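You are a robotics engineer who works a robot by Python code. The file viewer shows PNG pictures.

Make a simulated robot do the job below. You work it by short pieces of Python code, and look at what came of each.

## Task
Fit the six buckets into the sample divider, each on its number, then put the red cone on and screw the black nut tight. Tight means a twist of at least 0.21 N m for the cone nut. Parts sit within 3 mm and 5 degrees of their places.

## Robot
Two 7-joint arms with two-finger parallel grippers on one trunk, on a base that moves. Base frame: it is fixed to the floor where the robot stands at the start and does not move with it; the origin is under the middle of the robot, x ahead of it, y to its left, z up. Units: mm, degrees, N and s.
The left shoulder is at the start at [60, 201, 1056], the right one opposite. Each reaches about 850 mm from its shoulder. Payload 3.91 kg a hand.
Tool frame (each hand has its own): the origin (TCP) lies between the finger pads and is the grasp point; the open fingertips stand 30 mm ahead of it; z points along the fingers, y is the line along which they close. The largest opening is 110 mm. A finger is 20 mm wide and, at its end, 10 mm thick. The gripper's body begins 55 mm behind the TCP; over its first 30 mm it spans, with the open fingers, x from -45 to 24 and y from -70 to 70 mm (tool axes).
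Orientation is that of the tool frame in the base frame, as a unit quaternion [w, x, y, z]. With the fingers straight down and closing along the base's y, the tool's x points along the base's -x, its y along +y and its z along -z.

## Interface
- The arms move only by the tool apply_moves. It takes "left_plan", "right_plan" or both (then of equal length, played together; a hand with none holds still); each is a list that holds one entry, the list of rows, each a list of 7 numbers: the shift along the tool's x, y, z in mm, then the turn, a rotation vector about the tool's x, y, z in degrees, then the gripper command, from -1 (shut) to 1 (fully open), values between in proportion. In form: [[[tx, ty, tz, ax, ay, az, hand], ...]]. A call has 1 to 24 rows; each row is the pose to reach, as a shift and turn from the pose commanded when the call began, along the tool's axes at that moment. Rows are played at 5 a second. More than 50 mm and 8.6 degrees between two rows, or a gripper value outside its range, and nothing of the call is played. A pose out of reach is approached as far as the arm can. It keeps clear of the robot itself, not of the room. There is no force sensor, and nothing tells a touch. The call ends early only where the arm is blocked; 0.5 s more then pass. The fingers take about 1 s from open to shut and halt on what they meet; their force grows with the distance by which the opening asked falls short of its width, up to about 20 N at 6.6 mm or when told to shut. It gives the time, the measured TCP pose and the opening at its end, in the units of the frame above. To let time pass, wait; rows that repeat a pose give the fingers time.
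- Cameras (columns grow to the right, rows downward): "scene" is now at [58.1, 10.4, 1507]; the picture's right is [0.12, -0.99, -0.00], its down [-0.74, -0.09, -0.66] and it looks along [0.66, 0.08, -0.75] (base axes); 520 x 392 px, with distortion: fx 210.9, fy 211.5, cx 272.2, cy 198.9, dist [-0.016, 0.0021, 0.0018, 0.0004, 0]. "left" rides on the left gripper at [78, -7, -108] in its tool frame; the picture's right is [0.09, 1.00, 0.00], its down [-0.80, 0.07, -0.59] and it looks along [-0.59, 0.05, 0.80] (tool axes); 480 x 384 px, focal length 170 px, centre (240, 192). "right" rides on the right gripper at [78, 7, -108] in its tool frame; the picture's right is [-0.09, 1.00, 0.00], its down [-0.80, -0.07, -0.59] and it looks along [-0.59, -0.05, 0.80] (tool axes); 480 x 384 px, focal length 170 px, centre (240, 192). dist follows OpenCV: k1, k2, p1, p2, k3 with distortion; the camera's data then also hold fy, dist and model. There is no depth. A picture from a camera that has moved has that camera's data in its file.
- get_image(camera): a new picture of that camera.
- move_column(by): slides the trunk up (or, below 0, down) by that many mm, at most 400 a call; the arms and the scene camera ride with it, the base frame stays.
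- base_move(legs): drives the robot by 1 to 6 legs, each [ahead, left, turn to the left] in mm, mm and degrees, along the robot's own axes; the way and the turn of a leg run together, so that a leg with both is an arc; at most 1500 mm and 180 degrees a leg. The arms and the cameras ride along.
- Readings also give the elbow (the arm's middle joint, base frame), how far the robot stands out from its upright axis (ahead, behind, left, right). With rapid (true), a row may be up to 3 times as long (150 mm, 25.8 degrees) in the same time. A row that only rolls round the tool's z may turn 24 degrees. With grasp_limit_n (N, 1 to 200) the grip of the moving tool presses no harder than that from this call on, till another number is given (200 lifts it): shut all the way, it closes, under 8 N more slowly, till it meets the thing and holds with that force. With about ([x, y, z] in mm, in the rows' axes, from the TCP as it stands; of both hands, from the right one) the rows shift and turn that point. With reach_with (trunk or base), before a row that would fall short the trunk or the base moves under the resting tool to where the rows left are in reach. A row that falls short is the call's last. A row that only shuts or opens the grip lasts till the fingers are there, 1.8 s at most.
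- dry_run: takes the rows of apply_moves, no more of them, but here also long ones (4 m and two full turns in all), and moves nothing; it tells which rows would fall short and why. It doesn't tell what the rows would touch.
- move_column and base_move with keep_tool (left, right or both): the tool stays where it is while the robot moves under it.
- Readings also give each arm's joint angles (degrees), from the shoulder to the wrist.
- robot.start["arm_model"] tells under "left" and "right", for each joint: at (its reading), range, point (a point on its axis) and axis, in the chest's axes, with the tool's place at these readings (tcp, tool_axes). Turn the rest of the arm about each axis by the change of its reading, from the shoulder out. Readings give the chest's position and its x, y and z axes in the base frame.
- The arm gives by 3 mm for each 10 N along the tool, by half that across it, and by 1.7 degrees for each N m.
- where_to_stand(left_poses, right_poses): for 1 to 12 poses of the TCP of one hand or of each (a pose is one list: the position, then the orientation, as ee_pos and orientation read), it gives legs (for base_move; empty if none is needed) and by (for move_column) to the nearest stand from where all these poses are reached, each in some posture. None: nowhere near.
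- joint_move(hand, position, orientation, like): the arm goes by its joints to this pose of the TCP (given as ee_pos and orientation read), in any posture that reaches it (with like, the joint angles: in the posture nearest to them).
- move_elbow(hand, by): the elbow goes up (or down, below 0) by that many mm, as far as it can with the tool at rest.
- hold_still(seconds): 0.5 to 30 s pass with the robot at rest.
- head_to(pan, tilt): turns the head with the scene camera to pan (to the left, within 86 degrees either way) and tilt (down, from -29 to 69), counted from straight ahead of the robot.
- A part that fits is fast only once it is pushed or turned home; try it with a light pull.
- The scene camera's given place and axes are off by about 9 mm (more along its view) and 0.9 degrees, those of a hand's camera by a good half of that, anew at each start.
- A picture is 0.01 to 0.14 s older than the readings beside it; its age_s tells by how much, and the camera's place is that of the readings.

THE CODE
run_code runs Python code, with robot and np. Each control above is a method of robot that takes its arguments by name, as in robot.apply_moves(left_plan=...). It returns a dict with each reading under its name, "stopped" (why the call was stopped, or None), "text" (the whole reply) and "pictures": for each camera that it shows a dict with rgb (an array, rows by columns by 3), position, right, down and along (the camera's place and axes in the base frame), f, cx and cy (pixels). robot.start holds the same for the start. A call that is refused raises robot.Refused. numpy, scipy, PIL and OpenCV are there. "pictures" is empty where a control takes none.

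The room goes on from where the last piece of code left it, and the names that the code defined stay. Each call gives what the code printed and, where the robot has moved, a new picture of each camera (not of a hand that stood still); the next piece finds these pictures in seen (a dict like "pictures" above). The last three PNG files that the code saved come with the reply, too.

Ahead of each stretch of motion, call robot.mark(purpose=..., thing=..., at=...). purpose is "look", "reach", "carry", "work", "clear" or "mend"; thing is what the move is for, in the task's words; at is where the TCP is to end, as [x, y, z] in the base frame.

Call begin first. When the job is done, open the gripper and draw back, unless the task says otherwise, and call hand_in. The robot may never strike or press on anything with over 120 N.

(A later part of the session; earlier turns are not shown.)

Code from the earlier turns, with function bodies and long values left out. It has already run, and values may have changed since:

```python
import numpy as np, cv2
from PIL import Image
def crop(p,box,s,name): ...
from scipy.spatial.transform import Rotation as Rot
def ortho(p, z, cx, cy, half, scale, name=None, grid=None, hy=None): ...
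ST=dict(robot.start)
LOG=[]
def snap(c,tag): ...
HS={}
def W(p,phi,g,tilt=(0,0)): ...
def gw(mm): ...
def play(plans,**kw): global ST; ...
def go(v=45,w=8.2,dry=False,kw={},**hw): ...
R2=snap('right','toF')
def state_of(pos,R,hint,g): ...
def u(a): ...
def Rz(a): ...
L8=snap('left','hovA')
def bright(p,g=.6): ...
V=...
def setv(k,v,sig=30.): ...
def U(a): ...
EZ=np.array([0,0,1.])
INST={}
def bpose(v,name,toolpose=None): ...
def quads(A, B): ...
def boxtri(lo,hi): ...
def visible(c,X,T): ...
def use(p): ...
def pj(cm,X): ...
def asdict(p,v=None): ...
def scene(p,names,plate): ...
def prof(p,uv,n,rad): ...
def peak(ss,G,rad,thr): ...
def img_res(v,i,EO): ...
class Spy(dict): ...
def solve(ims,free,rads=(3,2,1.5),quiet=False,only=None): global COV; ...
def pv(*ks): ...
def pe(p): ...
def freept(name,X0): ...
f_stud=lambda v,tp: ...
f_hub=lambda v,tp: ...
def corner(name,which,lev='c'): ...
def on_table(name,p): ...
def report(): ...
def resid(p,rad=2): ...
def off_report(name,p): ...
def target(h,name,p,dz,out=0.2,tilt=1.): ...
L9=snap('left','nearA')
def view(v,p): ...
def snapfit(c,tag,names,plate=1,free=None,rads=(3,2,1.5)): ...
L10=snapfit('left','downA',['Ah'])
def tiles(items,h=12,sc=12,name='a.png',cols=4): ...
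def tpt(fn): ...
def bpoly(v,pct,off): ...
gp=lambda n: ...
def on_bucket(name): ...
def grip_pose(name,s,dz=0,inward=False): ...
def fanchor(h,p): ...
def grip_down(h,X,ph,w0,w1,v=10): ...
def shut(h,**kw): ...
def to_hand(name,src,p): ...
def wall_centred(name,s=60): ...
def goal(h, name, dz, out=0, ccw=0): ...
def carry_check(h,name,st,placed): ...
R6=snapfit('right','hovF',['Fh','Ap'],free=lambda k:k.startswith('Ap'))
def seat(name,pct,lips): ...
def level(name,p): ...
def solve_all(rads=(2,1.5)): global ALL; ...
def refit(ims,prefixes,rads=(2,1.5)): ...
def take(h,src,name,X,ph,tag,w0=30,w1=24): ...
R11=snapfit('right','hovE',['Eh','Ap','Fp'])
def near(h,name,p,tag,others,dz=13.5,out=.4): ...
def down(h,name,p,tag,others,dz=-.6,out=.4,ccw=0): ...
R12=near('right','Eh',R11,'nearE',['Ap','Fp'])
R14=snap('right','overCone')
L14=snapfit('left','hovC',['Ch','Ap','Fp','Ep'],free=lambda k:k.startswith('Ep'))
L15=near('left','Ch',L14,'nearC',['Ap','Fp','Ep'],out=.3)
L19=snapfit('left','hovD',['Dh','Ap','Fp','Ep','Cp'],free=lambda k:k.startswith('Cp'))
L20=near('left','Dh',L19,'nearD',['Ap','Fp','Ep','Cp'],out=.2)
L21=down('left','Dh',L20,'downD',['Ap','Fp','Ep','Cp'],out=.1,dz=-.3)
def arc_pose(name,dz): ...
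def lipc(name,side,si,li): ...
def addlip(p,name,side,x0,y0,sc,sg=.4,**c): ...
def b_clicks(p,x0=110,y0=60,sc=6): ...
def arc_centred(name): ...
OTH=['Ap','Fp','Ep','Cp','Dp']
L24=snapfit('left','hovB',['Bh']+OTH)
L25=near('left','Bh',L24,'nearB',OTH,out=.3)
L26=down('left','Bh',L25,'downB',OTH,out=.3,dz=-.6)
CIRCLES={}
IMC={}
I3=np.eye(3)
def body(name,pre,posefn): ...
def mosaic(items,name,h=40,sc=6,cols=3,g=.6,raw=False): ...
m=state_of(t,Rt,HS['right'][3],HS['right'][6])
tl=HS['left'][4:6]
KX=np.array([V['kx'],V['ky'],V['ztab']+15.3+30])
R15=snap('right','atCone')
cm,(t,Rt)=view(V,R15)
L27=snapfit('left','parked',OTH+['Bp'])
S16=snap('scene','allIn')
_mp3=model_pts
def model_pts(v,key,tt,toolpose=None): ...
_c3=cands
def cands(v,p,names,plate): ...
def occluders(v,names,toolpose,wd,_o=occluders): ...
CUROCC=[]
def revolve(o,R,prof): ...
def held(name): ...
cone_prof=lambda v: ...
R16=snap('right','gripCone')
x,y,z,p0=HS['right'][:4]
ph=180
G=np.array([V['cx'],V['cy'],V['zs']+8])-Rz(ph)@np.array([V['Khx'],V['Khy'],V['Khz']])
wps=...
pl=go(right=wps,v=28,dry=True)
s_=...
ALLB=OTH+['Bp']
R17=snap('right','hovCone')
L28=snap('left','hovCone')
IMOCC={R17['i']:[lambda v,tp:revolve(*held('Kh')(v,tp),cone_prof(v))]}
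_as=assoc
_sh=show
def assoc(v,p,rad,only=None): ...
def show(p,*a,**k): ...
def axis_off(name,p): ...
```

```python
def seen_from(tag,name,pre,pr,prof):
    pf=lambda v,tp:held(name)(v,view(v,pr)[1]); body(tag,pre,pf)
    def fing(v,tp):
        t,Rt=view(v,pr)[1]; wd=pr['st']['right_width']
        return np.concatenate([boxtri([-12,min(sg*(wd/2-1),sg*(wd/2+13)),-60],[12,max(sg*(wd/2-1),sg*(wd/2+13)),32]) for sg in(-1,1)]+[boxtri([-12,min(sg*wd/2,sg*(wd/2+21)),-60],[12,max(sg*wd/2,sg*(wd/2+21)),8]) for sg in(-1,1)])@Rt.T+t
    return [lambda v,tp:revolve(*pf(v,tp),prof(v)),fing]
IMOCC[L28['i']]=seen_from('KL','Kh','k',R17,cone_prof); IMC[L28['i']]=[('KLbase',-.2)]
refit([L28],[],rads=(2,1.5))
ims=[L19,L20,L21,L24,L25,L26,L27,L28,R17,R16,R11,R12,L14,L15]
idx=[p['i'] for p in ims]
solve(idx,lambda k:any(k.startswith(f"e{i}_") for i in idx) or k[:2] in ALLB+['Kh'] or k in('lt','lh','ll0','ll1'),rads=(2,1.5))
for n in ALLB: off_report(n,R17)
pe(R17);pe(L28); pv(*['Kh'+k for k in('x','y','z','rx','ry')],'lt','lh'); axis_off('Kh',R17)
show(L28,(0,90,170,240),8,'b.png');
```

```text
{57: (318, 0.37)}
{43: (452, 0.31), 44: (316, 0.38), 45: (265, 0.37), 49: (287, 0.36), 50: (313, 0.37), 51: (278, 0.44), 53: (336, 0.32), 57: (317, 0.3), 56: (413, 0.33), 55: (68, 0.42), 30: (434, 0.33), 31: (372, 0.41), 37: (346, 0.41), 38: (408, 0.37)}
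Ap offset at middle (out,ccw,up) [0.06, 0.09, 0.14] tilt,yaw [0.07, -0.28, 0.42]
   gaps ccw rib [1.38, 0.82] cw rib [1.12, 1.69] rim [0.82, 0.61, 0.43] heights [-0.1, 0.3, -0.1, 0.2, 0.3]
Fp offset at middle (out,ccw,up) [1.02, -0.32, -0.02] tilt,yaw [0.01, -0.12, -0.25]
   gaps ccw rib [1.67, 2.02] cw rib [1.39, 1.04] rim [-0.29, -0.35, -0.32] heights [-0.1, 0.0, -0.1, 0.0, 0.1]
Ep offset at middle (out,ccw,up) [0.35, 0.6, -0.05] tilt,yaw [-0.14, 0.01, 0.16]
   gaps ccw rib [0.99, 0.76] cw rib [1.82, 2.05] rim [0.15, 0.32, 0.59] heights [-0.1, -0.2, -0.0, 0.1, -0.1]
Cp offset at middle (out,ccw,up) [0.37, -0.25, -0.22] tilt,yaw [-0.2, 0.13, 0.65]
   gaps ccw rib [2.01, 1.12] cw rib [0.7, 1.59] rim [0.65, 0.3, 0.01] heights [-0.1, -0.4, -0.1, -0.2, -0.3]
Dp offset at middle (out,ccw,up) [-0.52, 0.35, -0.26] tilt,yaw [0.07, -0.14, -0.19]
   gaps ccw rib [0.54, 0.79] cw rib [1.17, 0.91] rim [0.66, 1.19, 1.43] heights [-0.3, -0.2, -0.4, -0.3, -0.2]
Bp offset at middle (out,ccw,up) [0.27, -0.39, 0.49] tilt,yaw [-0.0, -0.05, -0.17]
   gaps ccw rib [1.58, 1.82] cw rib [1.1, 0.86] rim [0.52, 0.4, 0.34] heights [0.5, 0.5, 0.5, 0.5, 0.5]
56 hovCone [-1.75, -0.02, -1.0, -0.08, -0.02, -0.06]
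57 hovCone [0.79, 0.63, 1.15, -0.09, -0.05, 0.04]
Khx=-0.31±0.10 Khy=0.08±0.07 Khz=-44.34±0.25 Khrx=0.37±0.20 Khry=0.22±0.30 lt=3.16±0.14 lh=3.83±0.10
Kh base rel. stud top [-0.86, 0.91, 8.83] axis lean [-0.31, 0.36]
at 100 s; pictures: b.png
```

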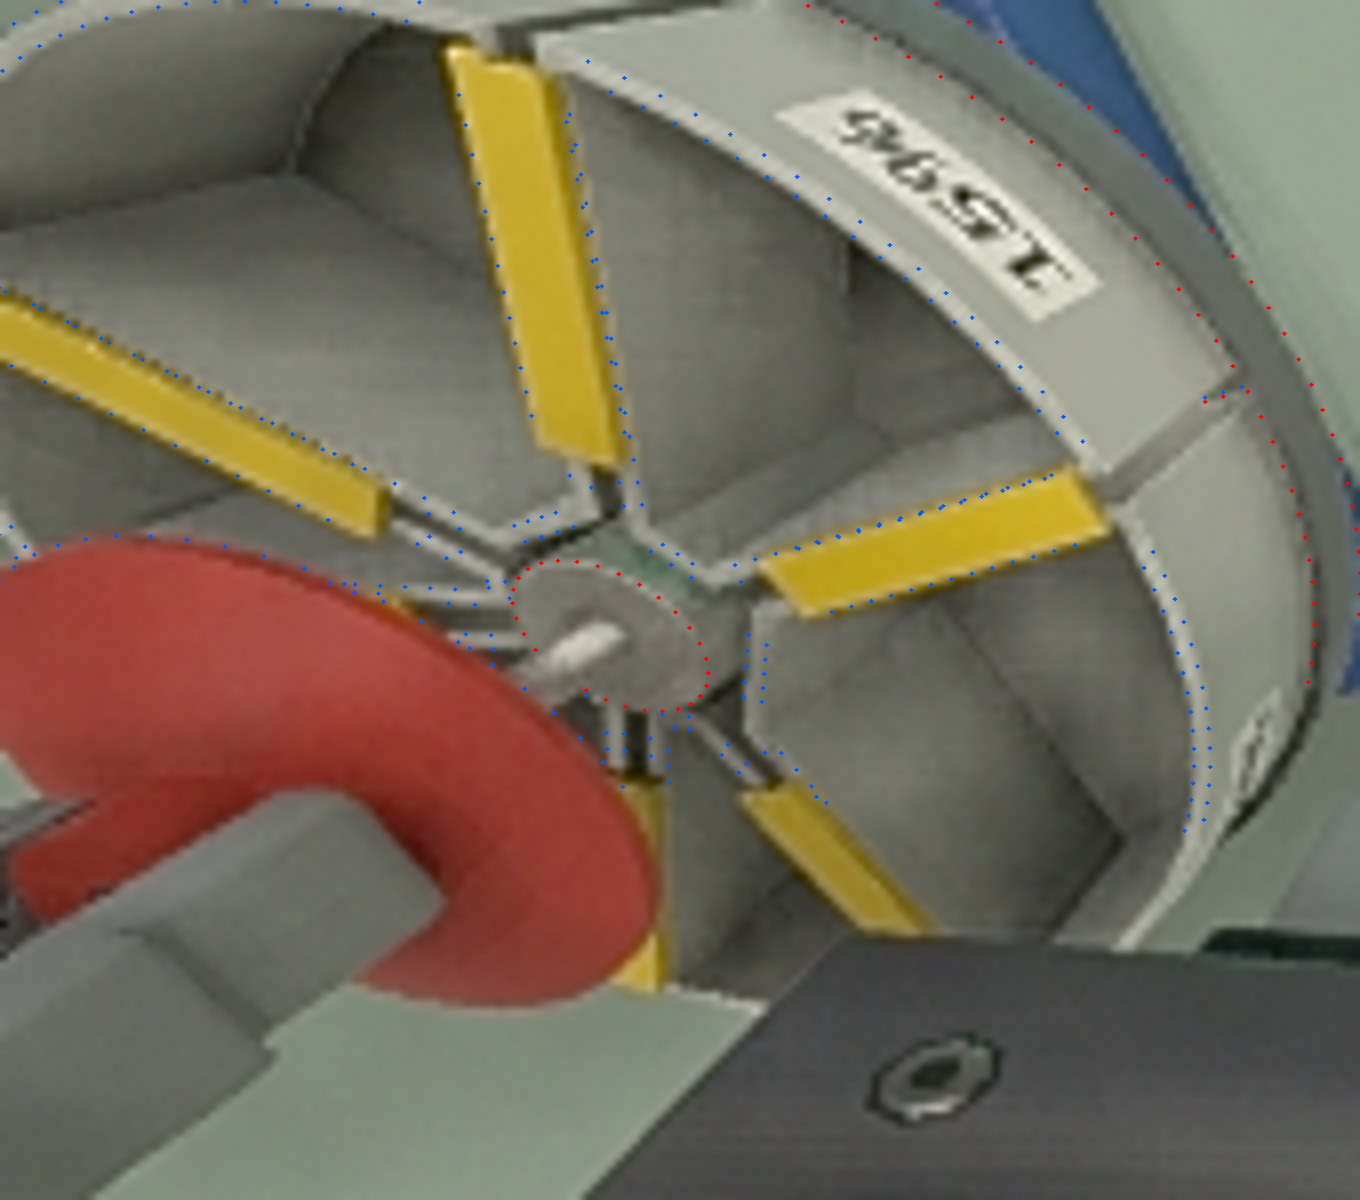

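```python
def pair(tag,name,pre,prof,rc,lc):
    pr=snap('right',tag); pr['i']=len(LOG)-1; scene(pr,ALLB,1); IMC[pr['i']]=rc; IMOCC[pr['i']]=[lambda v,tp:revolve(*held(name)(v,tp),prof(v))]+STATIC
    pl_=snap('left',tag); pl_['i']=len(LOG)-1; scene(pl_,ALLB,1); t_=f"{name}L{pl_['i']}"
    IMOCC[pl_['i']]=seen_from(t_,name,pre,pr,prof)+STATIC; IMC[pl_['i']]=[(t_+a,b) for a,b in lc]
    refit([pr],[],rads=(3,2)); refit([pl_],[],rads=(2,)); refit([pr,pl_],[],rads=(2,1.5)); pe(pr); axis_off(name,pr); return pr,pl_
STATIC=[]
s0=HS['right'].copy(); s1=s0.copy(); s1[:3]+=[.95,-.8,-4]; s2=s1.copy(); s2[2]=s0[2]-14.5
go(right=[s1,s2],v=3.5)
R18,L29=pair('startCone','Kh','k',cone_prof,IMC[R16['i']],[('base',-.2)])
show(R18,(150,70,330,220),8,'a.png'); show(L29,(0,90,170,240),8,'b.png');
```

```text
right t 101.4 cmd [ 580.8  -20.1 1042.8  180.     0.     0. ] meas [ 581.3  -19.3 1042.6  179.9   -0.1   -0.1] w 25.2 q [-38.9, 23.0, -6.0, 103.8, -15.9, 65.2, 53.5] elbow [407.6, -250.0, 1379.8]
{58: (401, 0.37)}
{59: (284, 0.48)}
{58: (400, 0.36), 59: (291, 0.32)}
58 startCone [-1.35, 0.38, 0.25, -0.05, -0.06, 0.06]
Kh base rel. stud top [0.66, 0.21, -5.42] axis lean [-0.36, 0.41]
at 101 s; pictures: scene, right, a.png, b.png
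```

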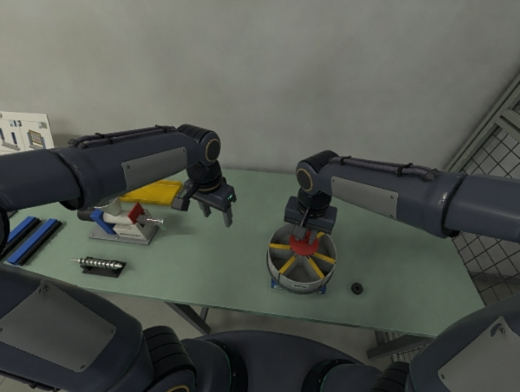

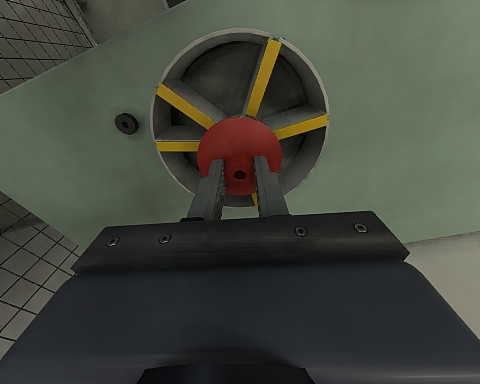

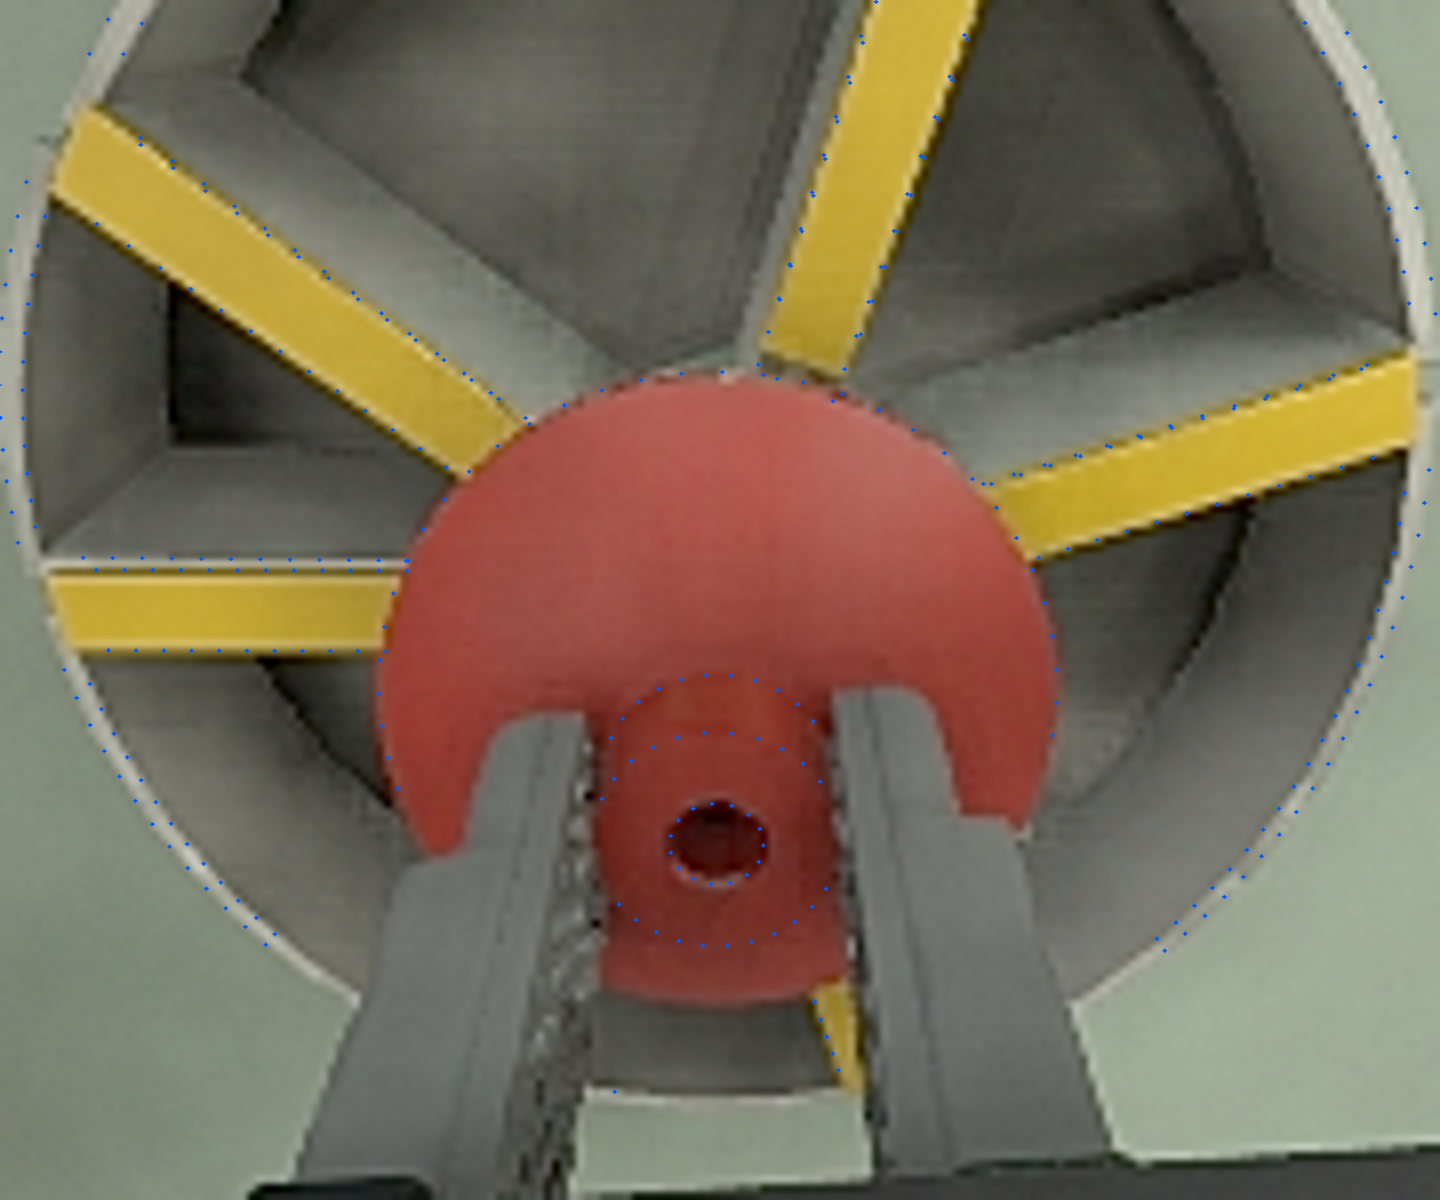

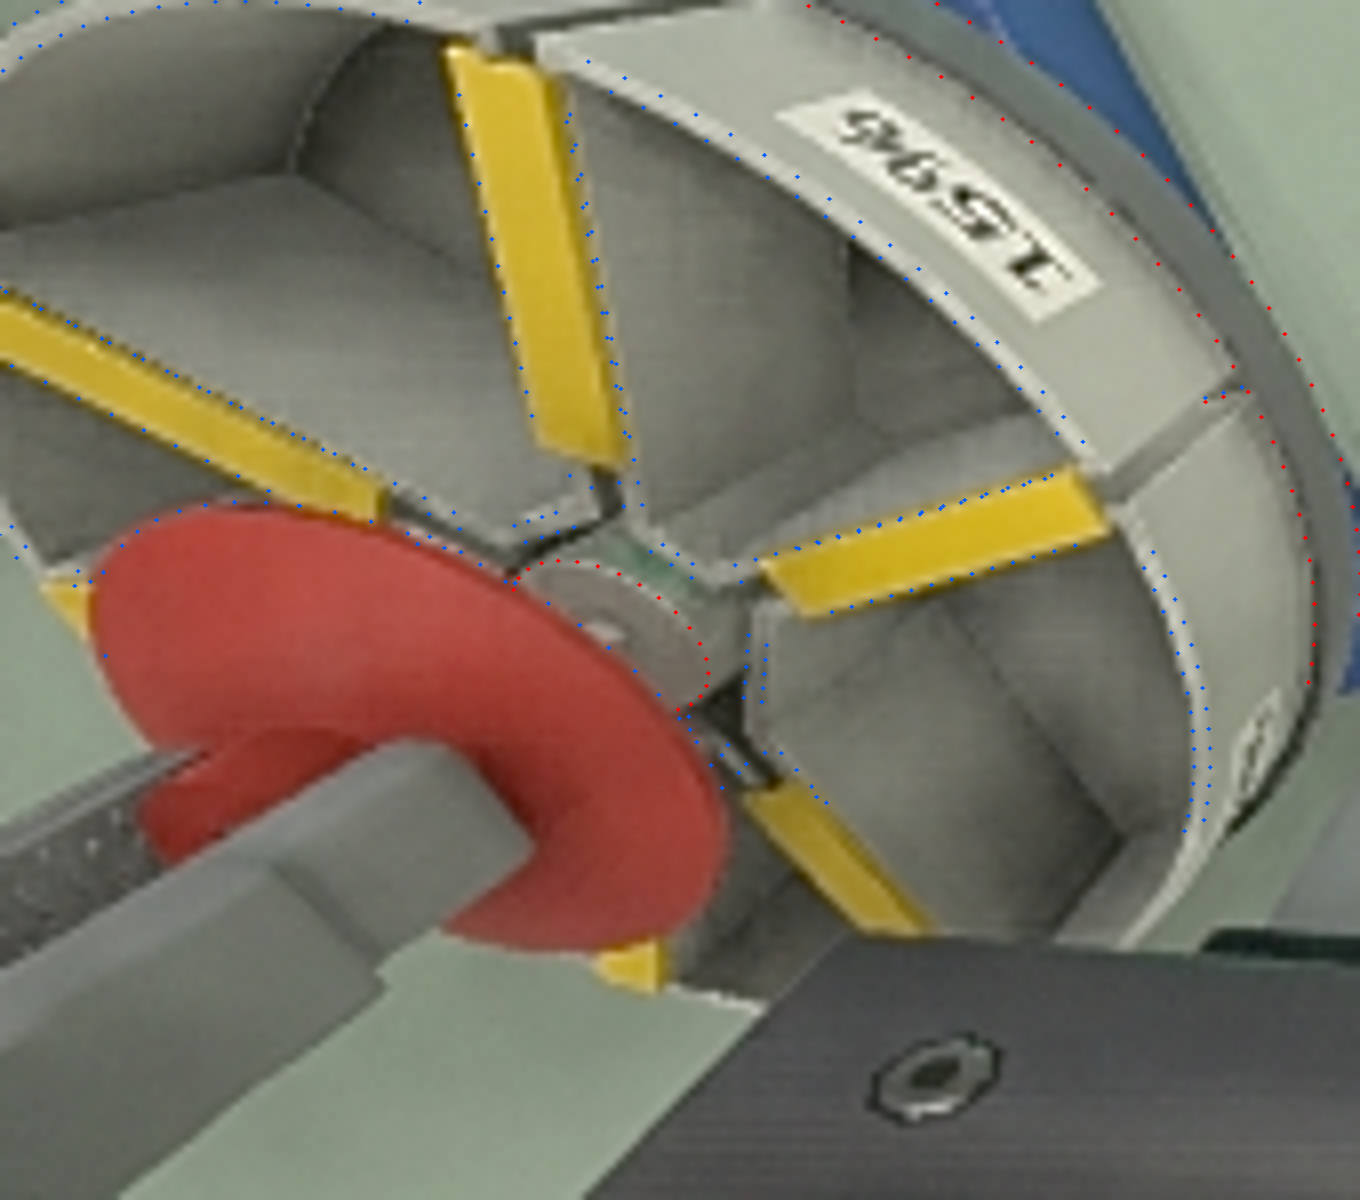

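```python
s0=HS['right'].copy(); s1=s0.copy(); s1[:3]+=[-.45,-.2,-7]; s2=s1.copy(); s2[2]=s0[2]-(V['zs']-5.42-V['zh'])-.7
go(right=[s1,s2],v=5)
R19,L30=pair('downCone','Kh','k',cone_prof,IMC[R16['i']],[('base',-.2)]); print('hub top rel. stud top',V['zh']-V['zs'])
show(R19,(150,70,330,220),8,'a.png'); show(L30,(0,90,170,240),8,'b.png');
```

```text
right t 103.2 cmd [ 580.4  -20.3 1007.7  180.     0.     0. ] meas [ 580.9  -19.3 1009.6  179.9   -0.    -0.1] w 25.2 q [-37.8, 25.8, -6.5, 107.2, -16.6, 58.9, 53.9] elbow [417.8, -238.6, 1377.2]
{60: (367, 0.68)}
{61: (264, 0.52)}
{60: (397, 0.53), 61: (267, 0.3)}
60 downCone [-2.28, -0.58, 0.14, -0.08, -0.08, -0.02]
Kh base rel. stud top [0.13, 0.34, -39.75] axis lean [-0.37, 0.3]
hub top rel. stud top -39.80919691659972
at 103 s; pictures: scene, right, a.png, b.png
```

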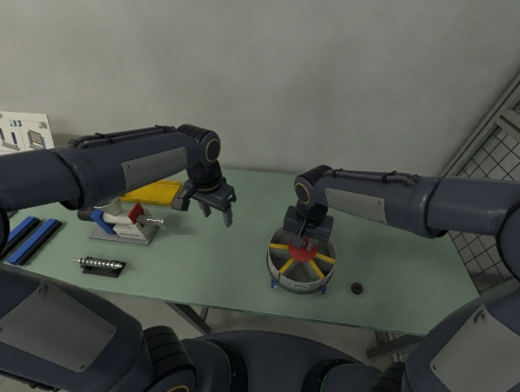

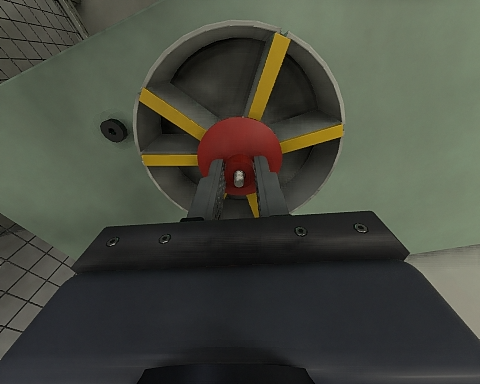

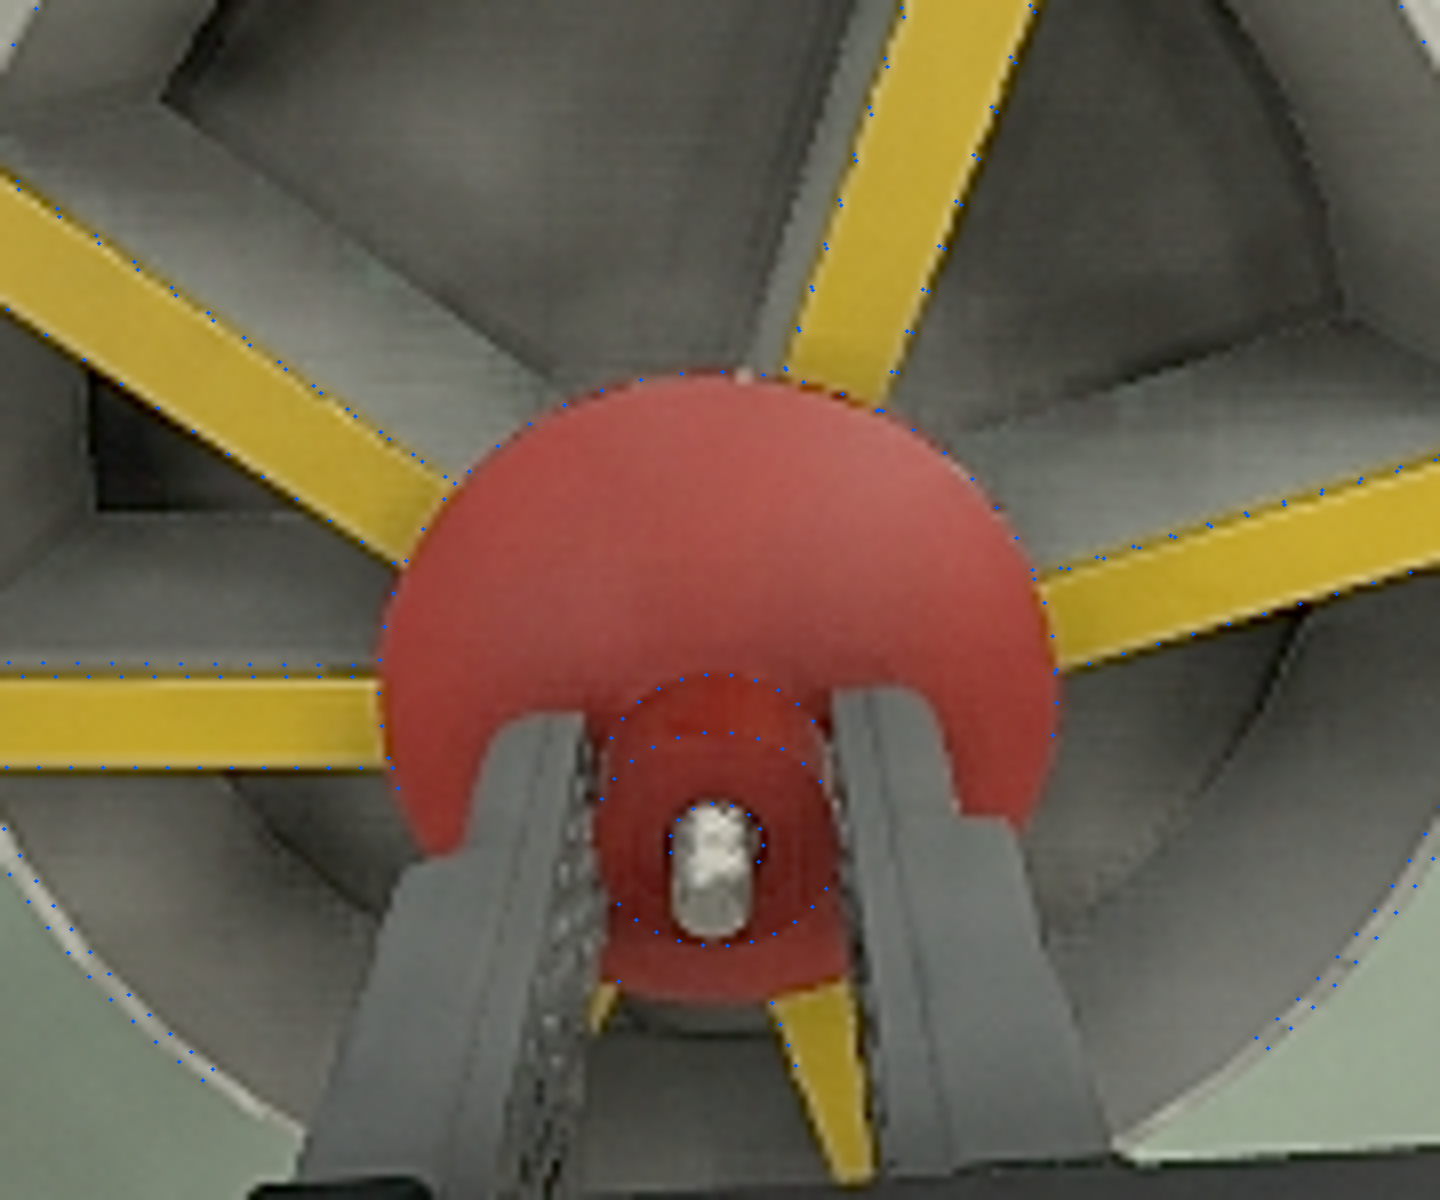

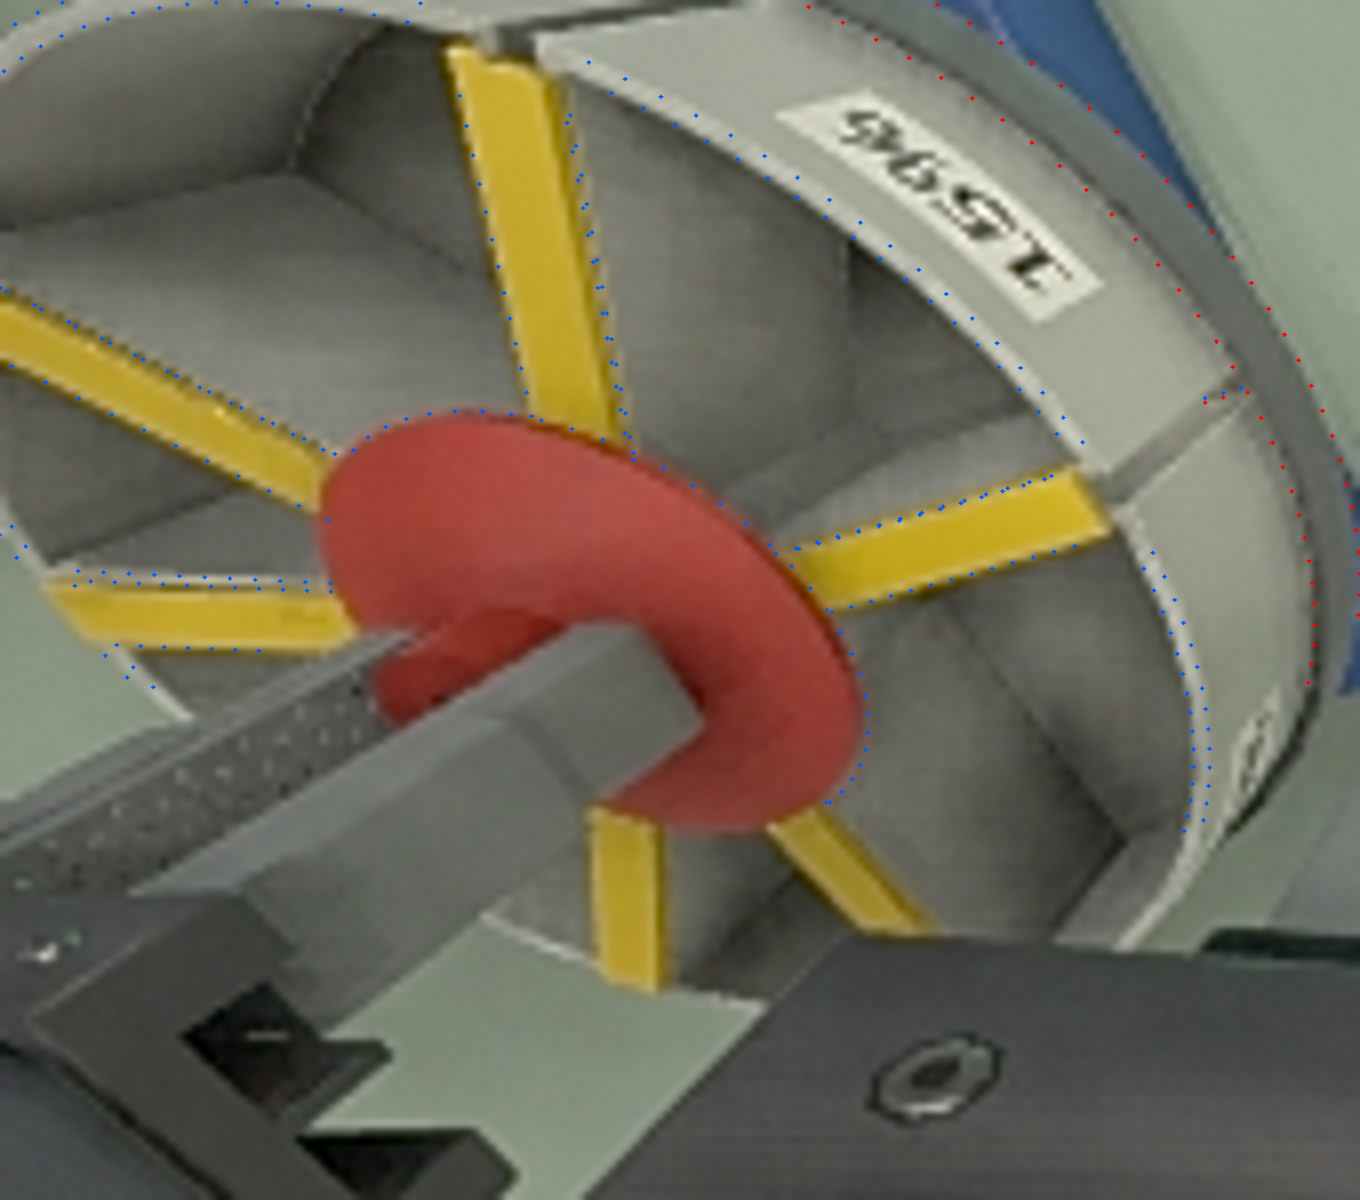

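```python
setv('nb',4,6); setv('nR',15.7,3); setv('nh',14,5)
CIRCLES['Nbase']=lambda v,tp:(np.array([v['nx'],v['ny'],v['ztab']+v['nb']]),I3,v['nR'])
NI=[R2,R6,L8,L9,L10,R17,R18,R19]
for p in (R17,R18,R19): IMC[p['i']]=list(IMC[p['i']])+[('Ntop',None),('Nhole',None),('Nbase','near')]
idx=[p['i'] for p in NI]
solve(idx,lambda k:k in('nx','ny','nR','nh','nhole','nb'),rads=(2.5,1.5,1.2),only=['O']); pv('nx','ny','nR','nh','nhole','nb')
mosaic([(p,[V['nx'],V['ny'],858]) for p in (R2,R6,L8,L10,R17,R19)],'b.png',h=24,sc=10,g=.5)
Image.fromarray(np.hstack([ortho(asdict(bright(p,.5)),V['ztab']+V['nh'],V['nx'],V['ny'],22,11,None,10) for p in (R6,L8,L9)])).save('a.png')
```

```text
{7: (175, 0.27), 24: (58, 0.35), 15: (67, 0.41), 17: (49, 0.58), 18: (47, 0.49), 56: (124, 0.29), 58: (126, 0.37), 60: (128, 0.35)}
nx=566.48±0.06 ny=-203.56±0.08 nR=15.56±0.05 nh=17.09±0.19 nhole=5.07±0.06 nb=6.40±0.29
at 103 s; pictures: b.png, a.png
```

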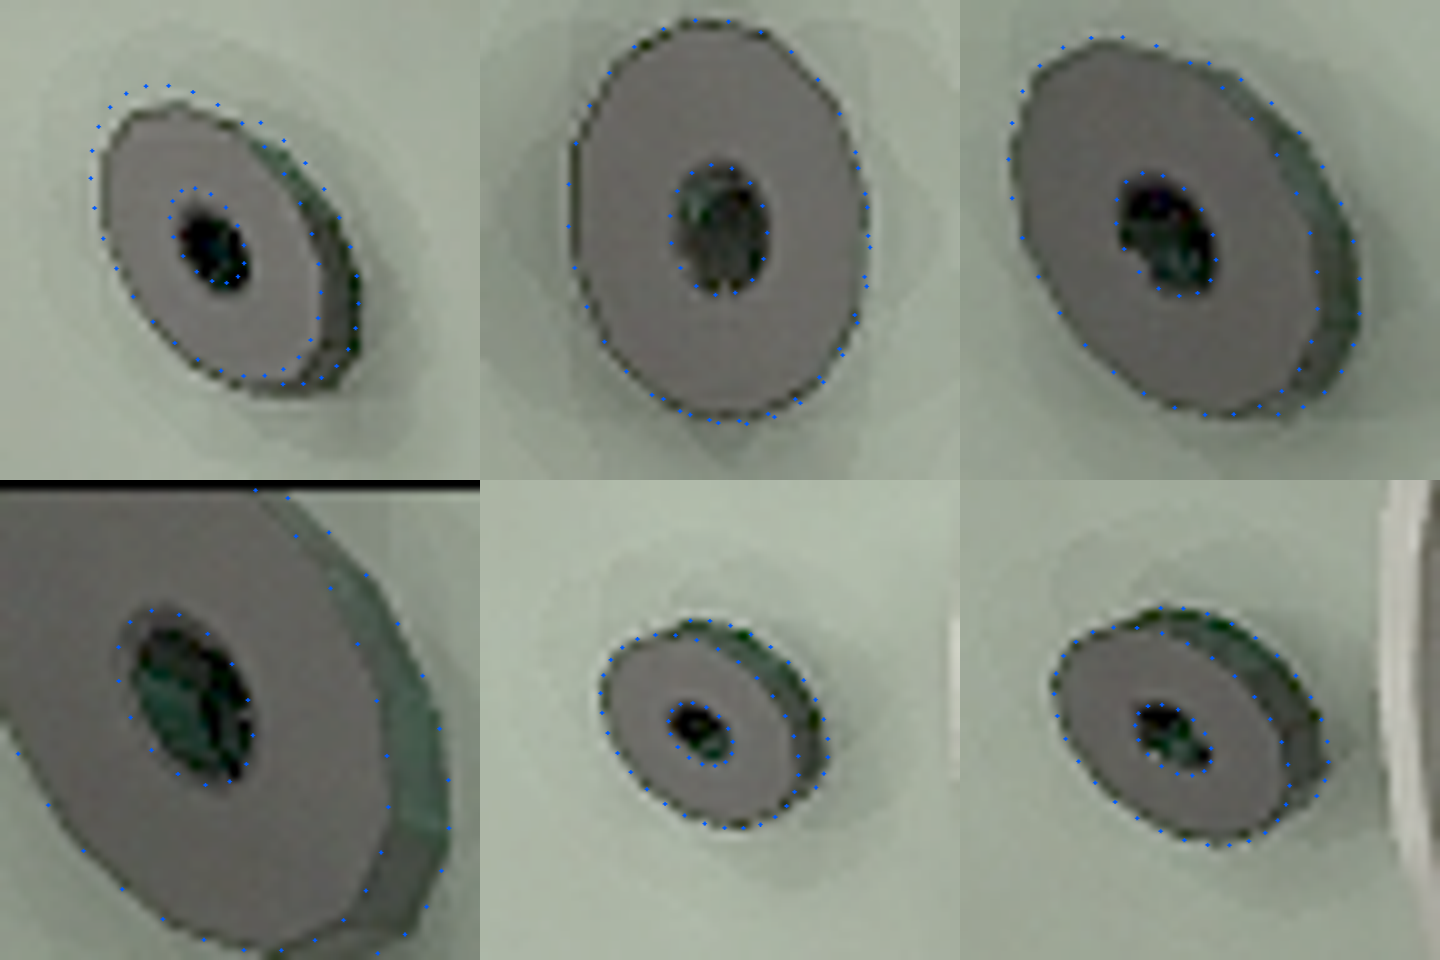

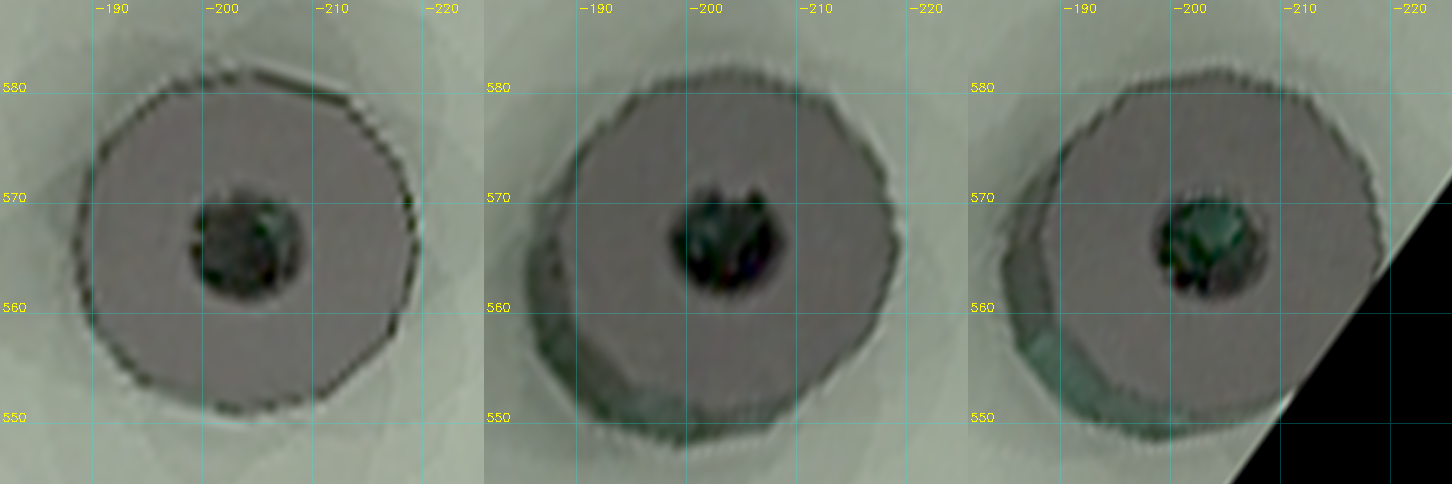

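```python
robot.mark(purpose='clear',thing='red cone',at=[580,-19,1050])
s_=HS['right'].copy(); s_[6]=gw(46); play({'right':[s_]})
fanchor('right',R19)
x,y,z,p0=HS['right'][:4]
NX=np.array([V['nx'],V['ny'],V['ztab']+36.3])
wps=[W([x,y,z+32],p0,gw(46)),W([x,y-25,1062],p0+14,gw(48)),W([572,-140,1050],245,gw(54)),W([NX[0],NX[1]+3,1000],277,gw(56)),W([NX[0],NX[1],935],283,gw(56))]
pl=go(right=wps,v=24,dry=True)
for s_ in pl['right']: print(s_[:4],'tips %.0f dist %.0f'%(s_[2]-30,np.hypot(s_[0]-V['cx'],s_[1]-V['cy'])))
robot.mark(purpose='reach',thing='black nut',at=NX.round().tolist())
go(right=wps,v=24)
R20=snap('right','overNut'); R20['i']=len(LOG)-1; scene(R20,[],0); IMC[R20['i']]=[('Ntop',None),('Nhole',None),('Nbase','near')]
refit([R20],[],rads=(3,2,1.5)); pe(R20)
show(R20,(180,90,300,200),10,'a.png',plate=False,g=.5)
L31=snap('left','coneOn'); L31['i']=len(LOG)-1; crop(bright(L31),(0,90,170,240),8,'b.png')
```

```text
right t 104.0 cmd [ 580.4  -20.3 1007.7  180.     0.     0. ] meas [ 579.2  -18.5 1007.8  179.9    0.     0. ] w 45.9 q [-37.8, 25.9, -6.5, 107.3, -16.6, 58.6, 54.0] elbow [422.2, -235.8, 1373.8]
anchor right [-0.53, 1.33, 1.67, -0.07, 0.07, -0.15]
18 every row is in reach
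[ 579.8  -19.  1021.9  179.9] tips 992 dist 0
[ 579.8  -19.5 1044.5  180.2] tips 1014 dist 0
[ 579.8  -32.6 1058.1  187.6] tips 1028 dist 13
[ 579.8  -46.6 1062.   195.3] tips 1032 dist 27
[ 579.4  -60.8 1061.6  203.1] tips 1032 dist 41
[ 578.4  -75.3 1060.5  210.8] tips 1031 dist 56
[ 577.1  -89.9 1059.   218.6] tips 1029 dist 71
[ 575.6 -104.5 1056.9  226.3] tips 1027 dist 85
[ 574.  -119.2 1054.3  234. ] tips 1024 dist 100
[ 572.6 -133.9 1051.4  241.8] tips 1021 dist 115
[ 571.2 -148.8 1047.2  249.5] tips 1017 dist 130
[ 569.8 -164.5 1039.7  257.3] tips 1010 dist 146
[ 568.3 -180.1 1029.   265. ] tips 999 dist 161
[ 566.9 -194.7 1014.   272.7] tips 984 dist 176
[ 566.5 -201.3  992.7  278.3] tips 963 dist 182
[ 566.5 -202.8  970.1  281.3] tips 940 dist 184
[ 566.5 -203.5  947.5  282.8] tips 917 dist 185
[ 566.5 -203.6  935.   283. ] tips 905 dist 185
right t 108.2 cmd [ 566.5 -203.6  935.   283.     0.     0. ] meas [ 565.9 -205.   933.1  283.     0.1    0.2] w 55.8 q [-10.1, 12.9, -9.0, 129.7, -27.5, 41.4, -68.2] elbow [399.7, -322.2, 1375.2]
{62: (58, 0.43)}
62 overNut [-0.57, -1.04, -0.32, -0.02, 0.02, 0.0]
at 108 s; pictures: scene, right, a.png, b.png
```

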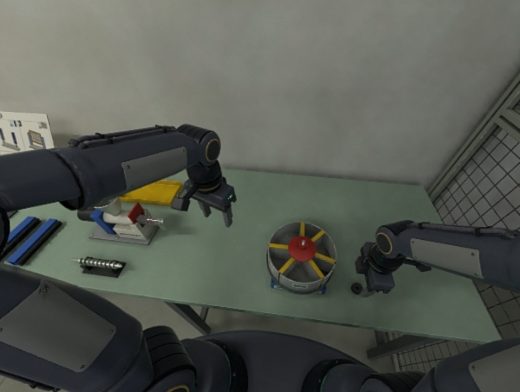

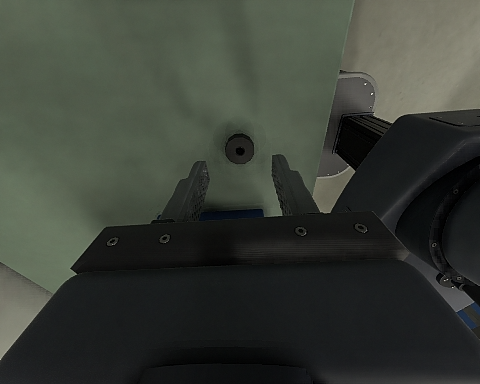

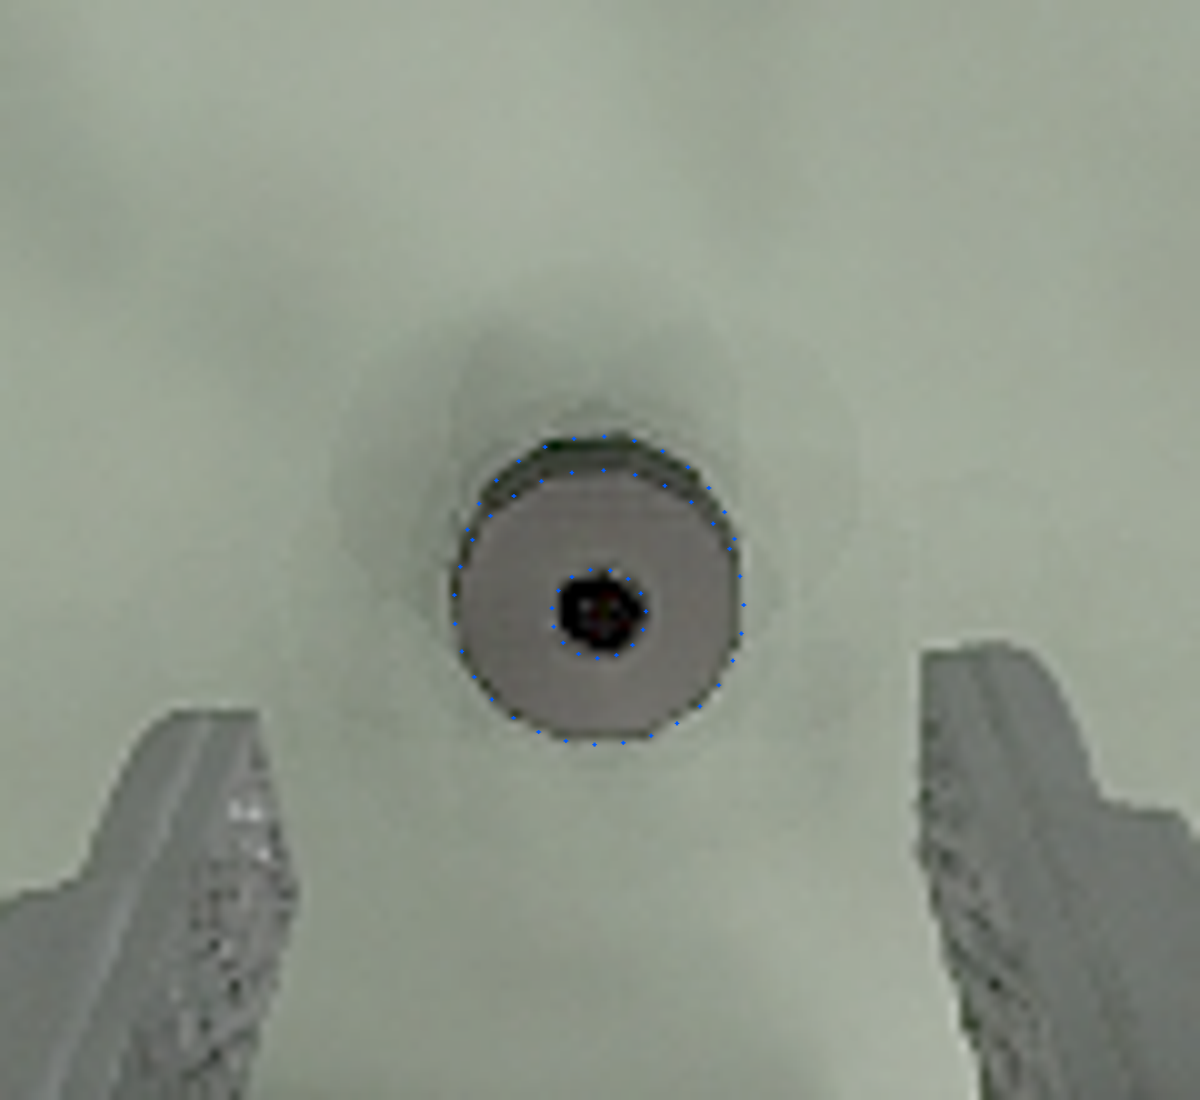

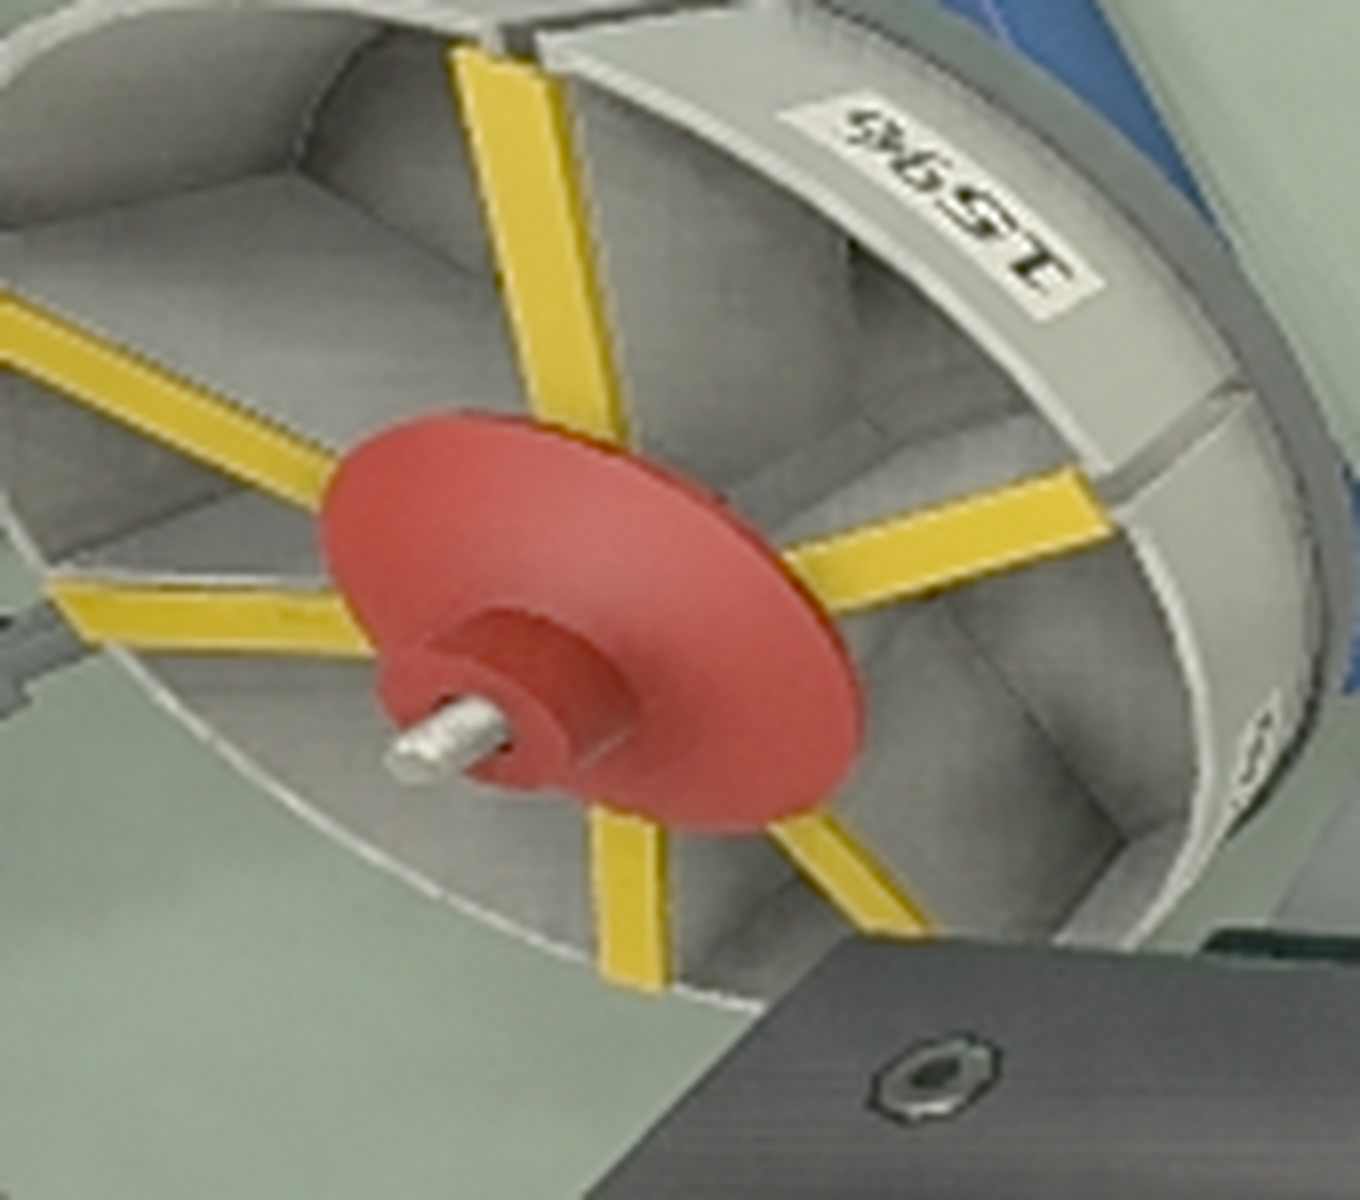

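```python
solve([p['i'] for p in (R6,L8,L9,L10,R17,R18,R19,R20)],lambda k:k in('nx','ny','nR','nh','nhole','nb') or k.startswith(f"e{R20['i']}_"),rads=(1.5,),only=['O']); pv('nx','ny','nR','nh','nhole','nb')
cm,(t,Rt)=view(V,R20); m=state_of(t,Rt,HS['right'][3],HS['right'][6]); print(np.round(m-HS['right'],2).tolist()); HS['right'][:6]=m[:6]
NX=np.array([V['nx'],V['ny'],V['ztab']+35])
res=go(right=[W([NX[0],NX[1],915],283,gw(52)),W(NX,283,gw(46))],v=9)
R21=snap('right','atNut'); R21['i']=len(LOG)-1; scene(R21,[],0); IMC[R21['i']]=[('Ntop',None),('Nhole',None),('Nbase','near')]
refit([R21],[],rads=(3,2,1.5)); pe(R21)
cm,(t,Rt)=view(V,R21); print('nut bottom in tool frame',Rt.T@(np.array([V['nx'],V['ny'],V['ztab']])-t))
show(R21,(180,110,300,220),10,'a.png',plate=False,g=.5);
```

```text
{24: (58, 0.41), 15: (67, 0.39), 17: (50, 0.55), 18: (47, 0.55), 56: (127, 0.29), 58: (127, 0.37), 60: (129, 0.37), 62: (58, 0.42)}
nx=566.34±0.07 ny=-203.38±0.09 nR=15.51±0.05 nh=17.56±0.22 nhole=5.01±0.06 nb=6.74±0.30
[-0.11, -0.3, -1.02, 0.1, 0.27, 0.12, 0.0]
right t 110.8 cmd [ 566.3 -203.4  884.3  283.     0.     0. ] meas [ 566.9 -204.5  883.2  283.1   -0.    -0.4] w 46.2 q [-8.8, 21.9, -11.9, 131.8, -33.1, 29.7, -63.8] elbow [443.3, -305.9, 1362.1]
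{64: (58, 0.42)}
64 atNut [-1.21, 0.29, -0.19, 0.01, 0.01, 0.0]
nut bottom in tool frame [-0.9  1.1 35.6]
at 111 s; pictures: scene, right, a.png
```

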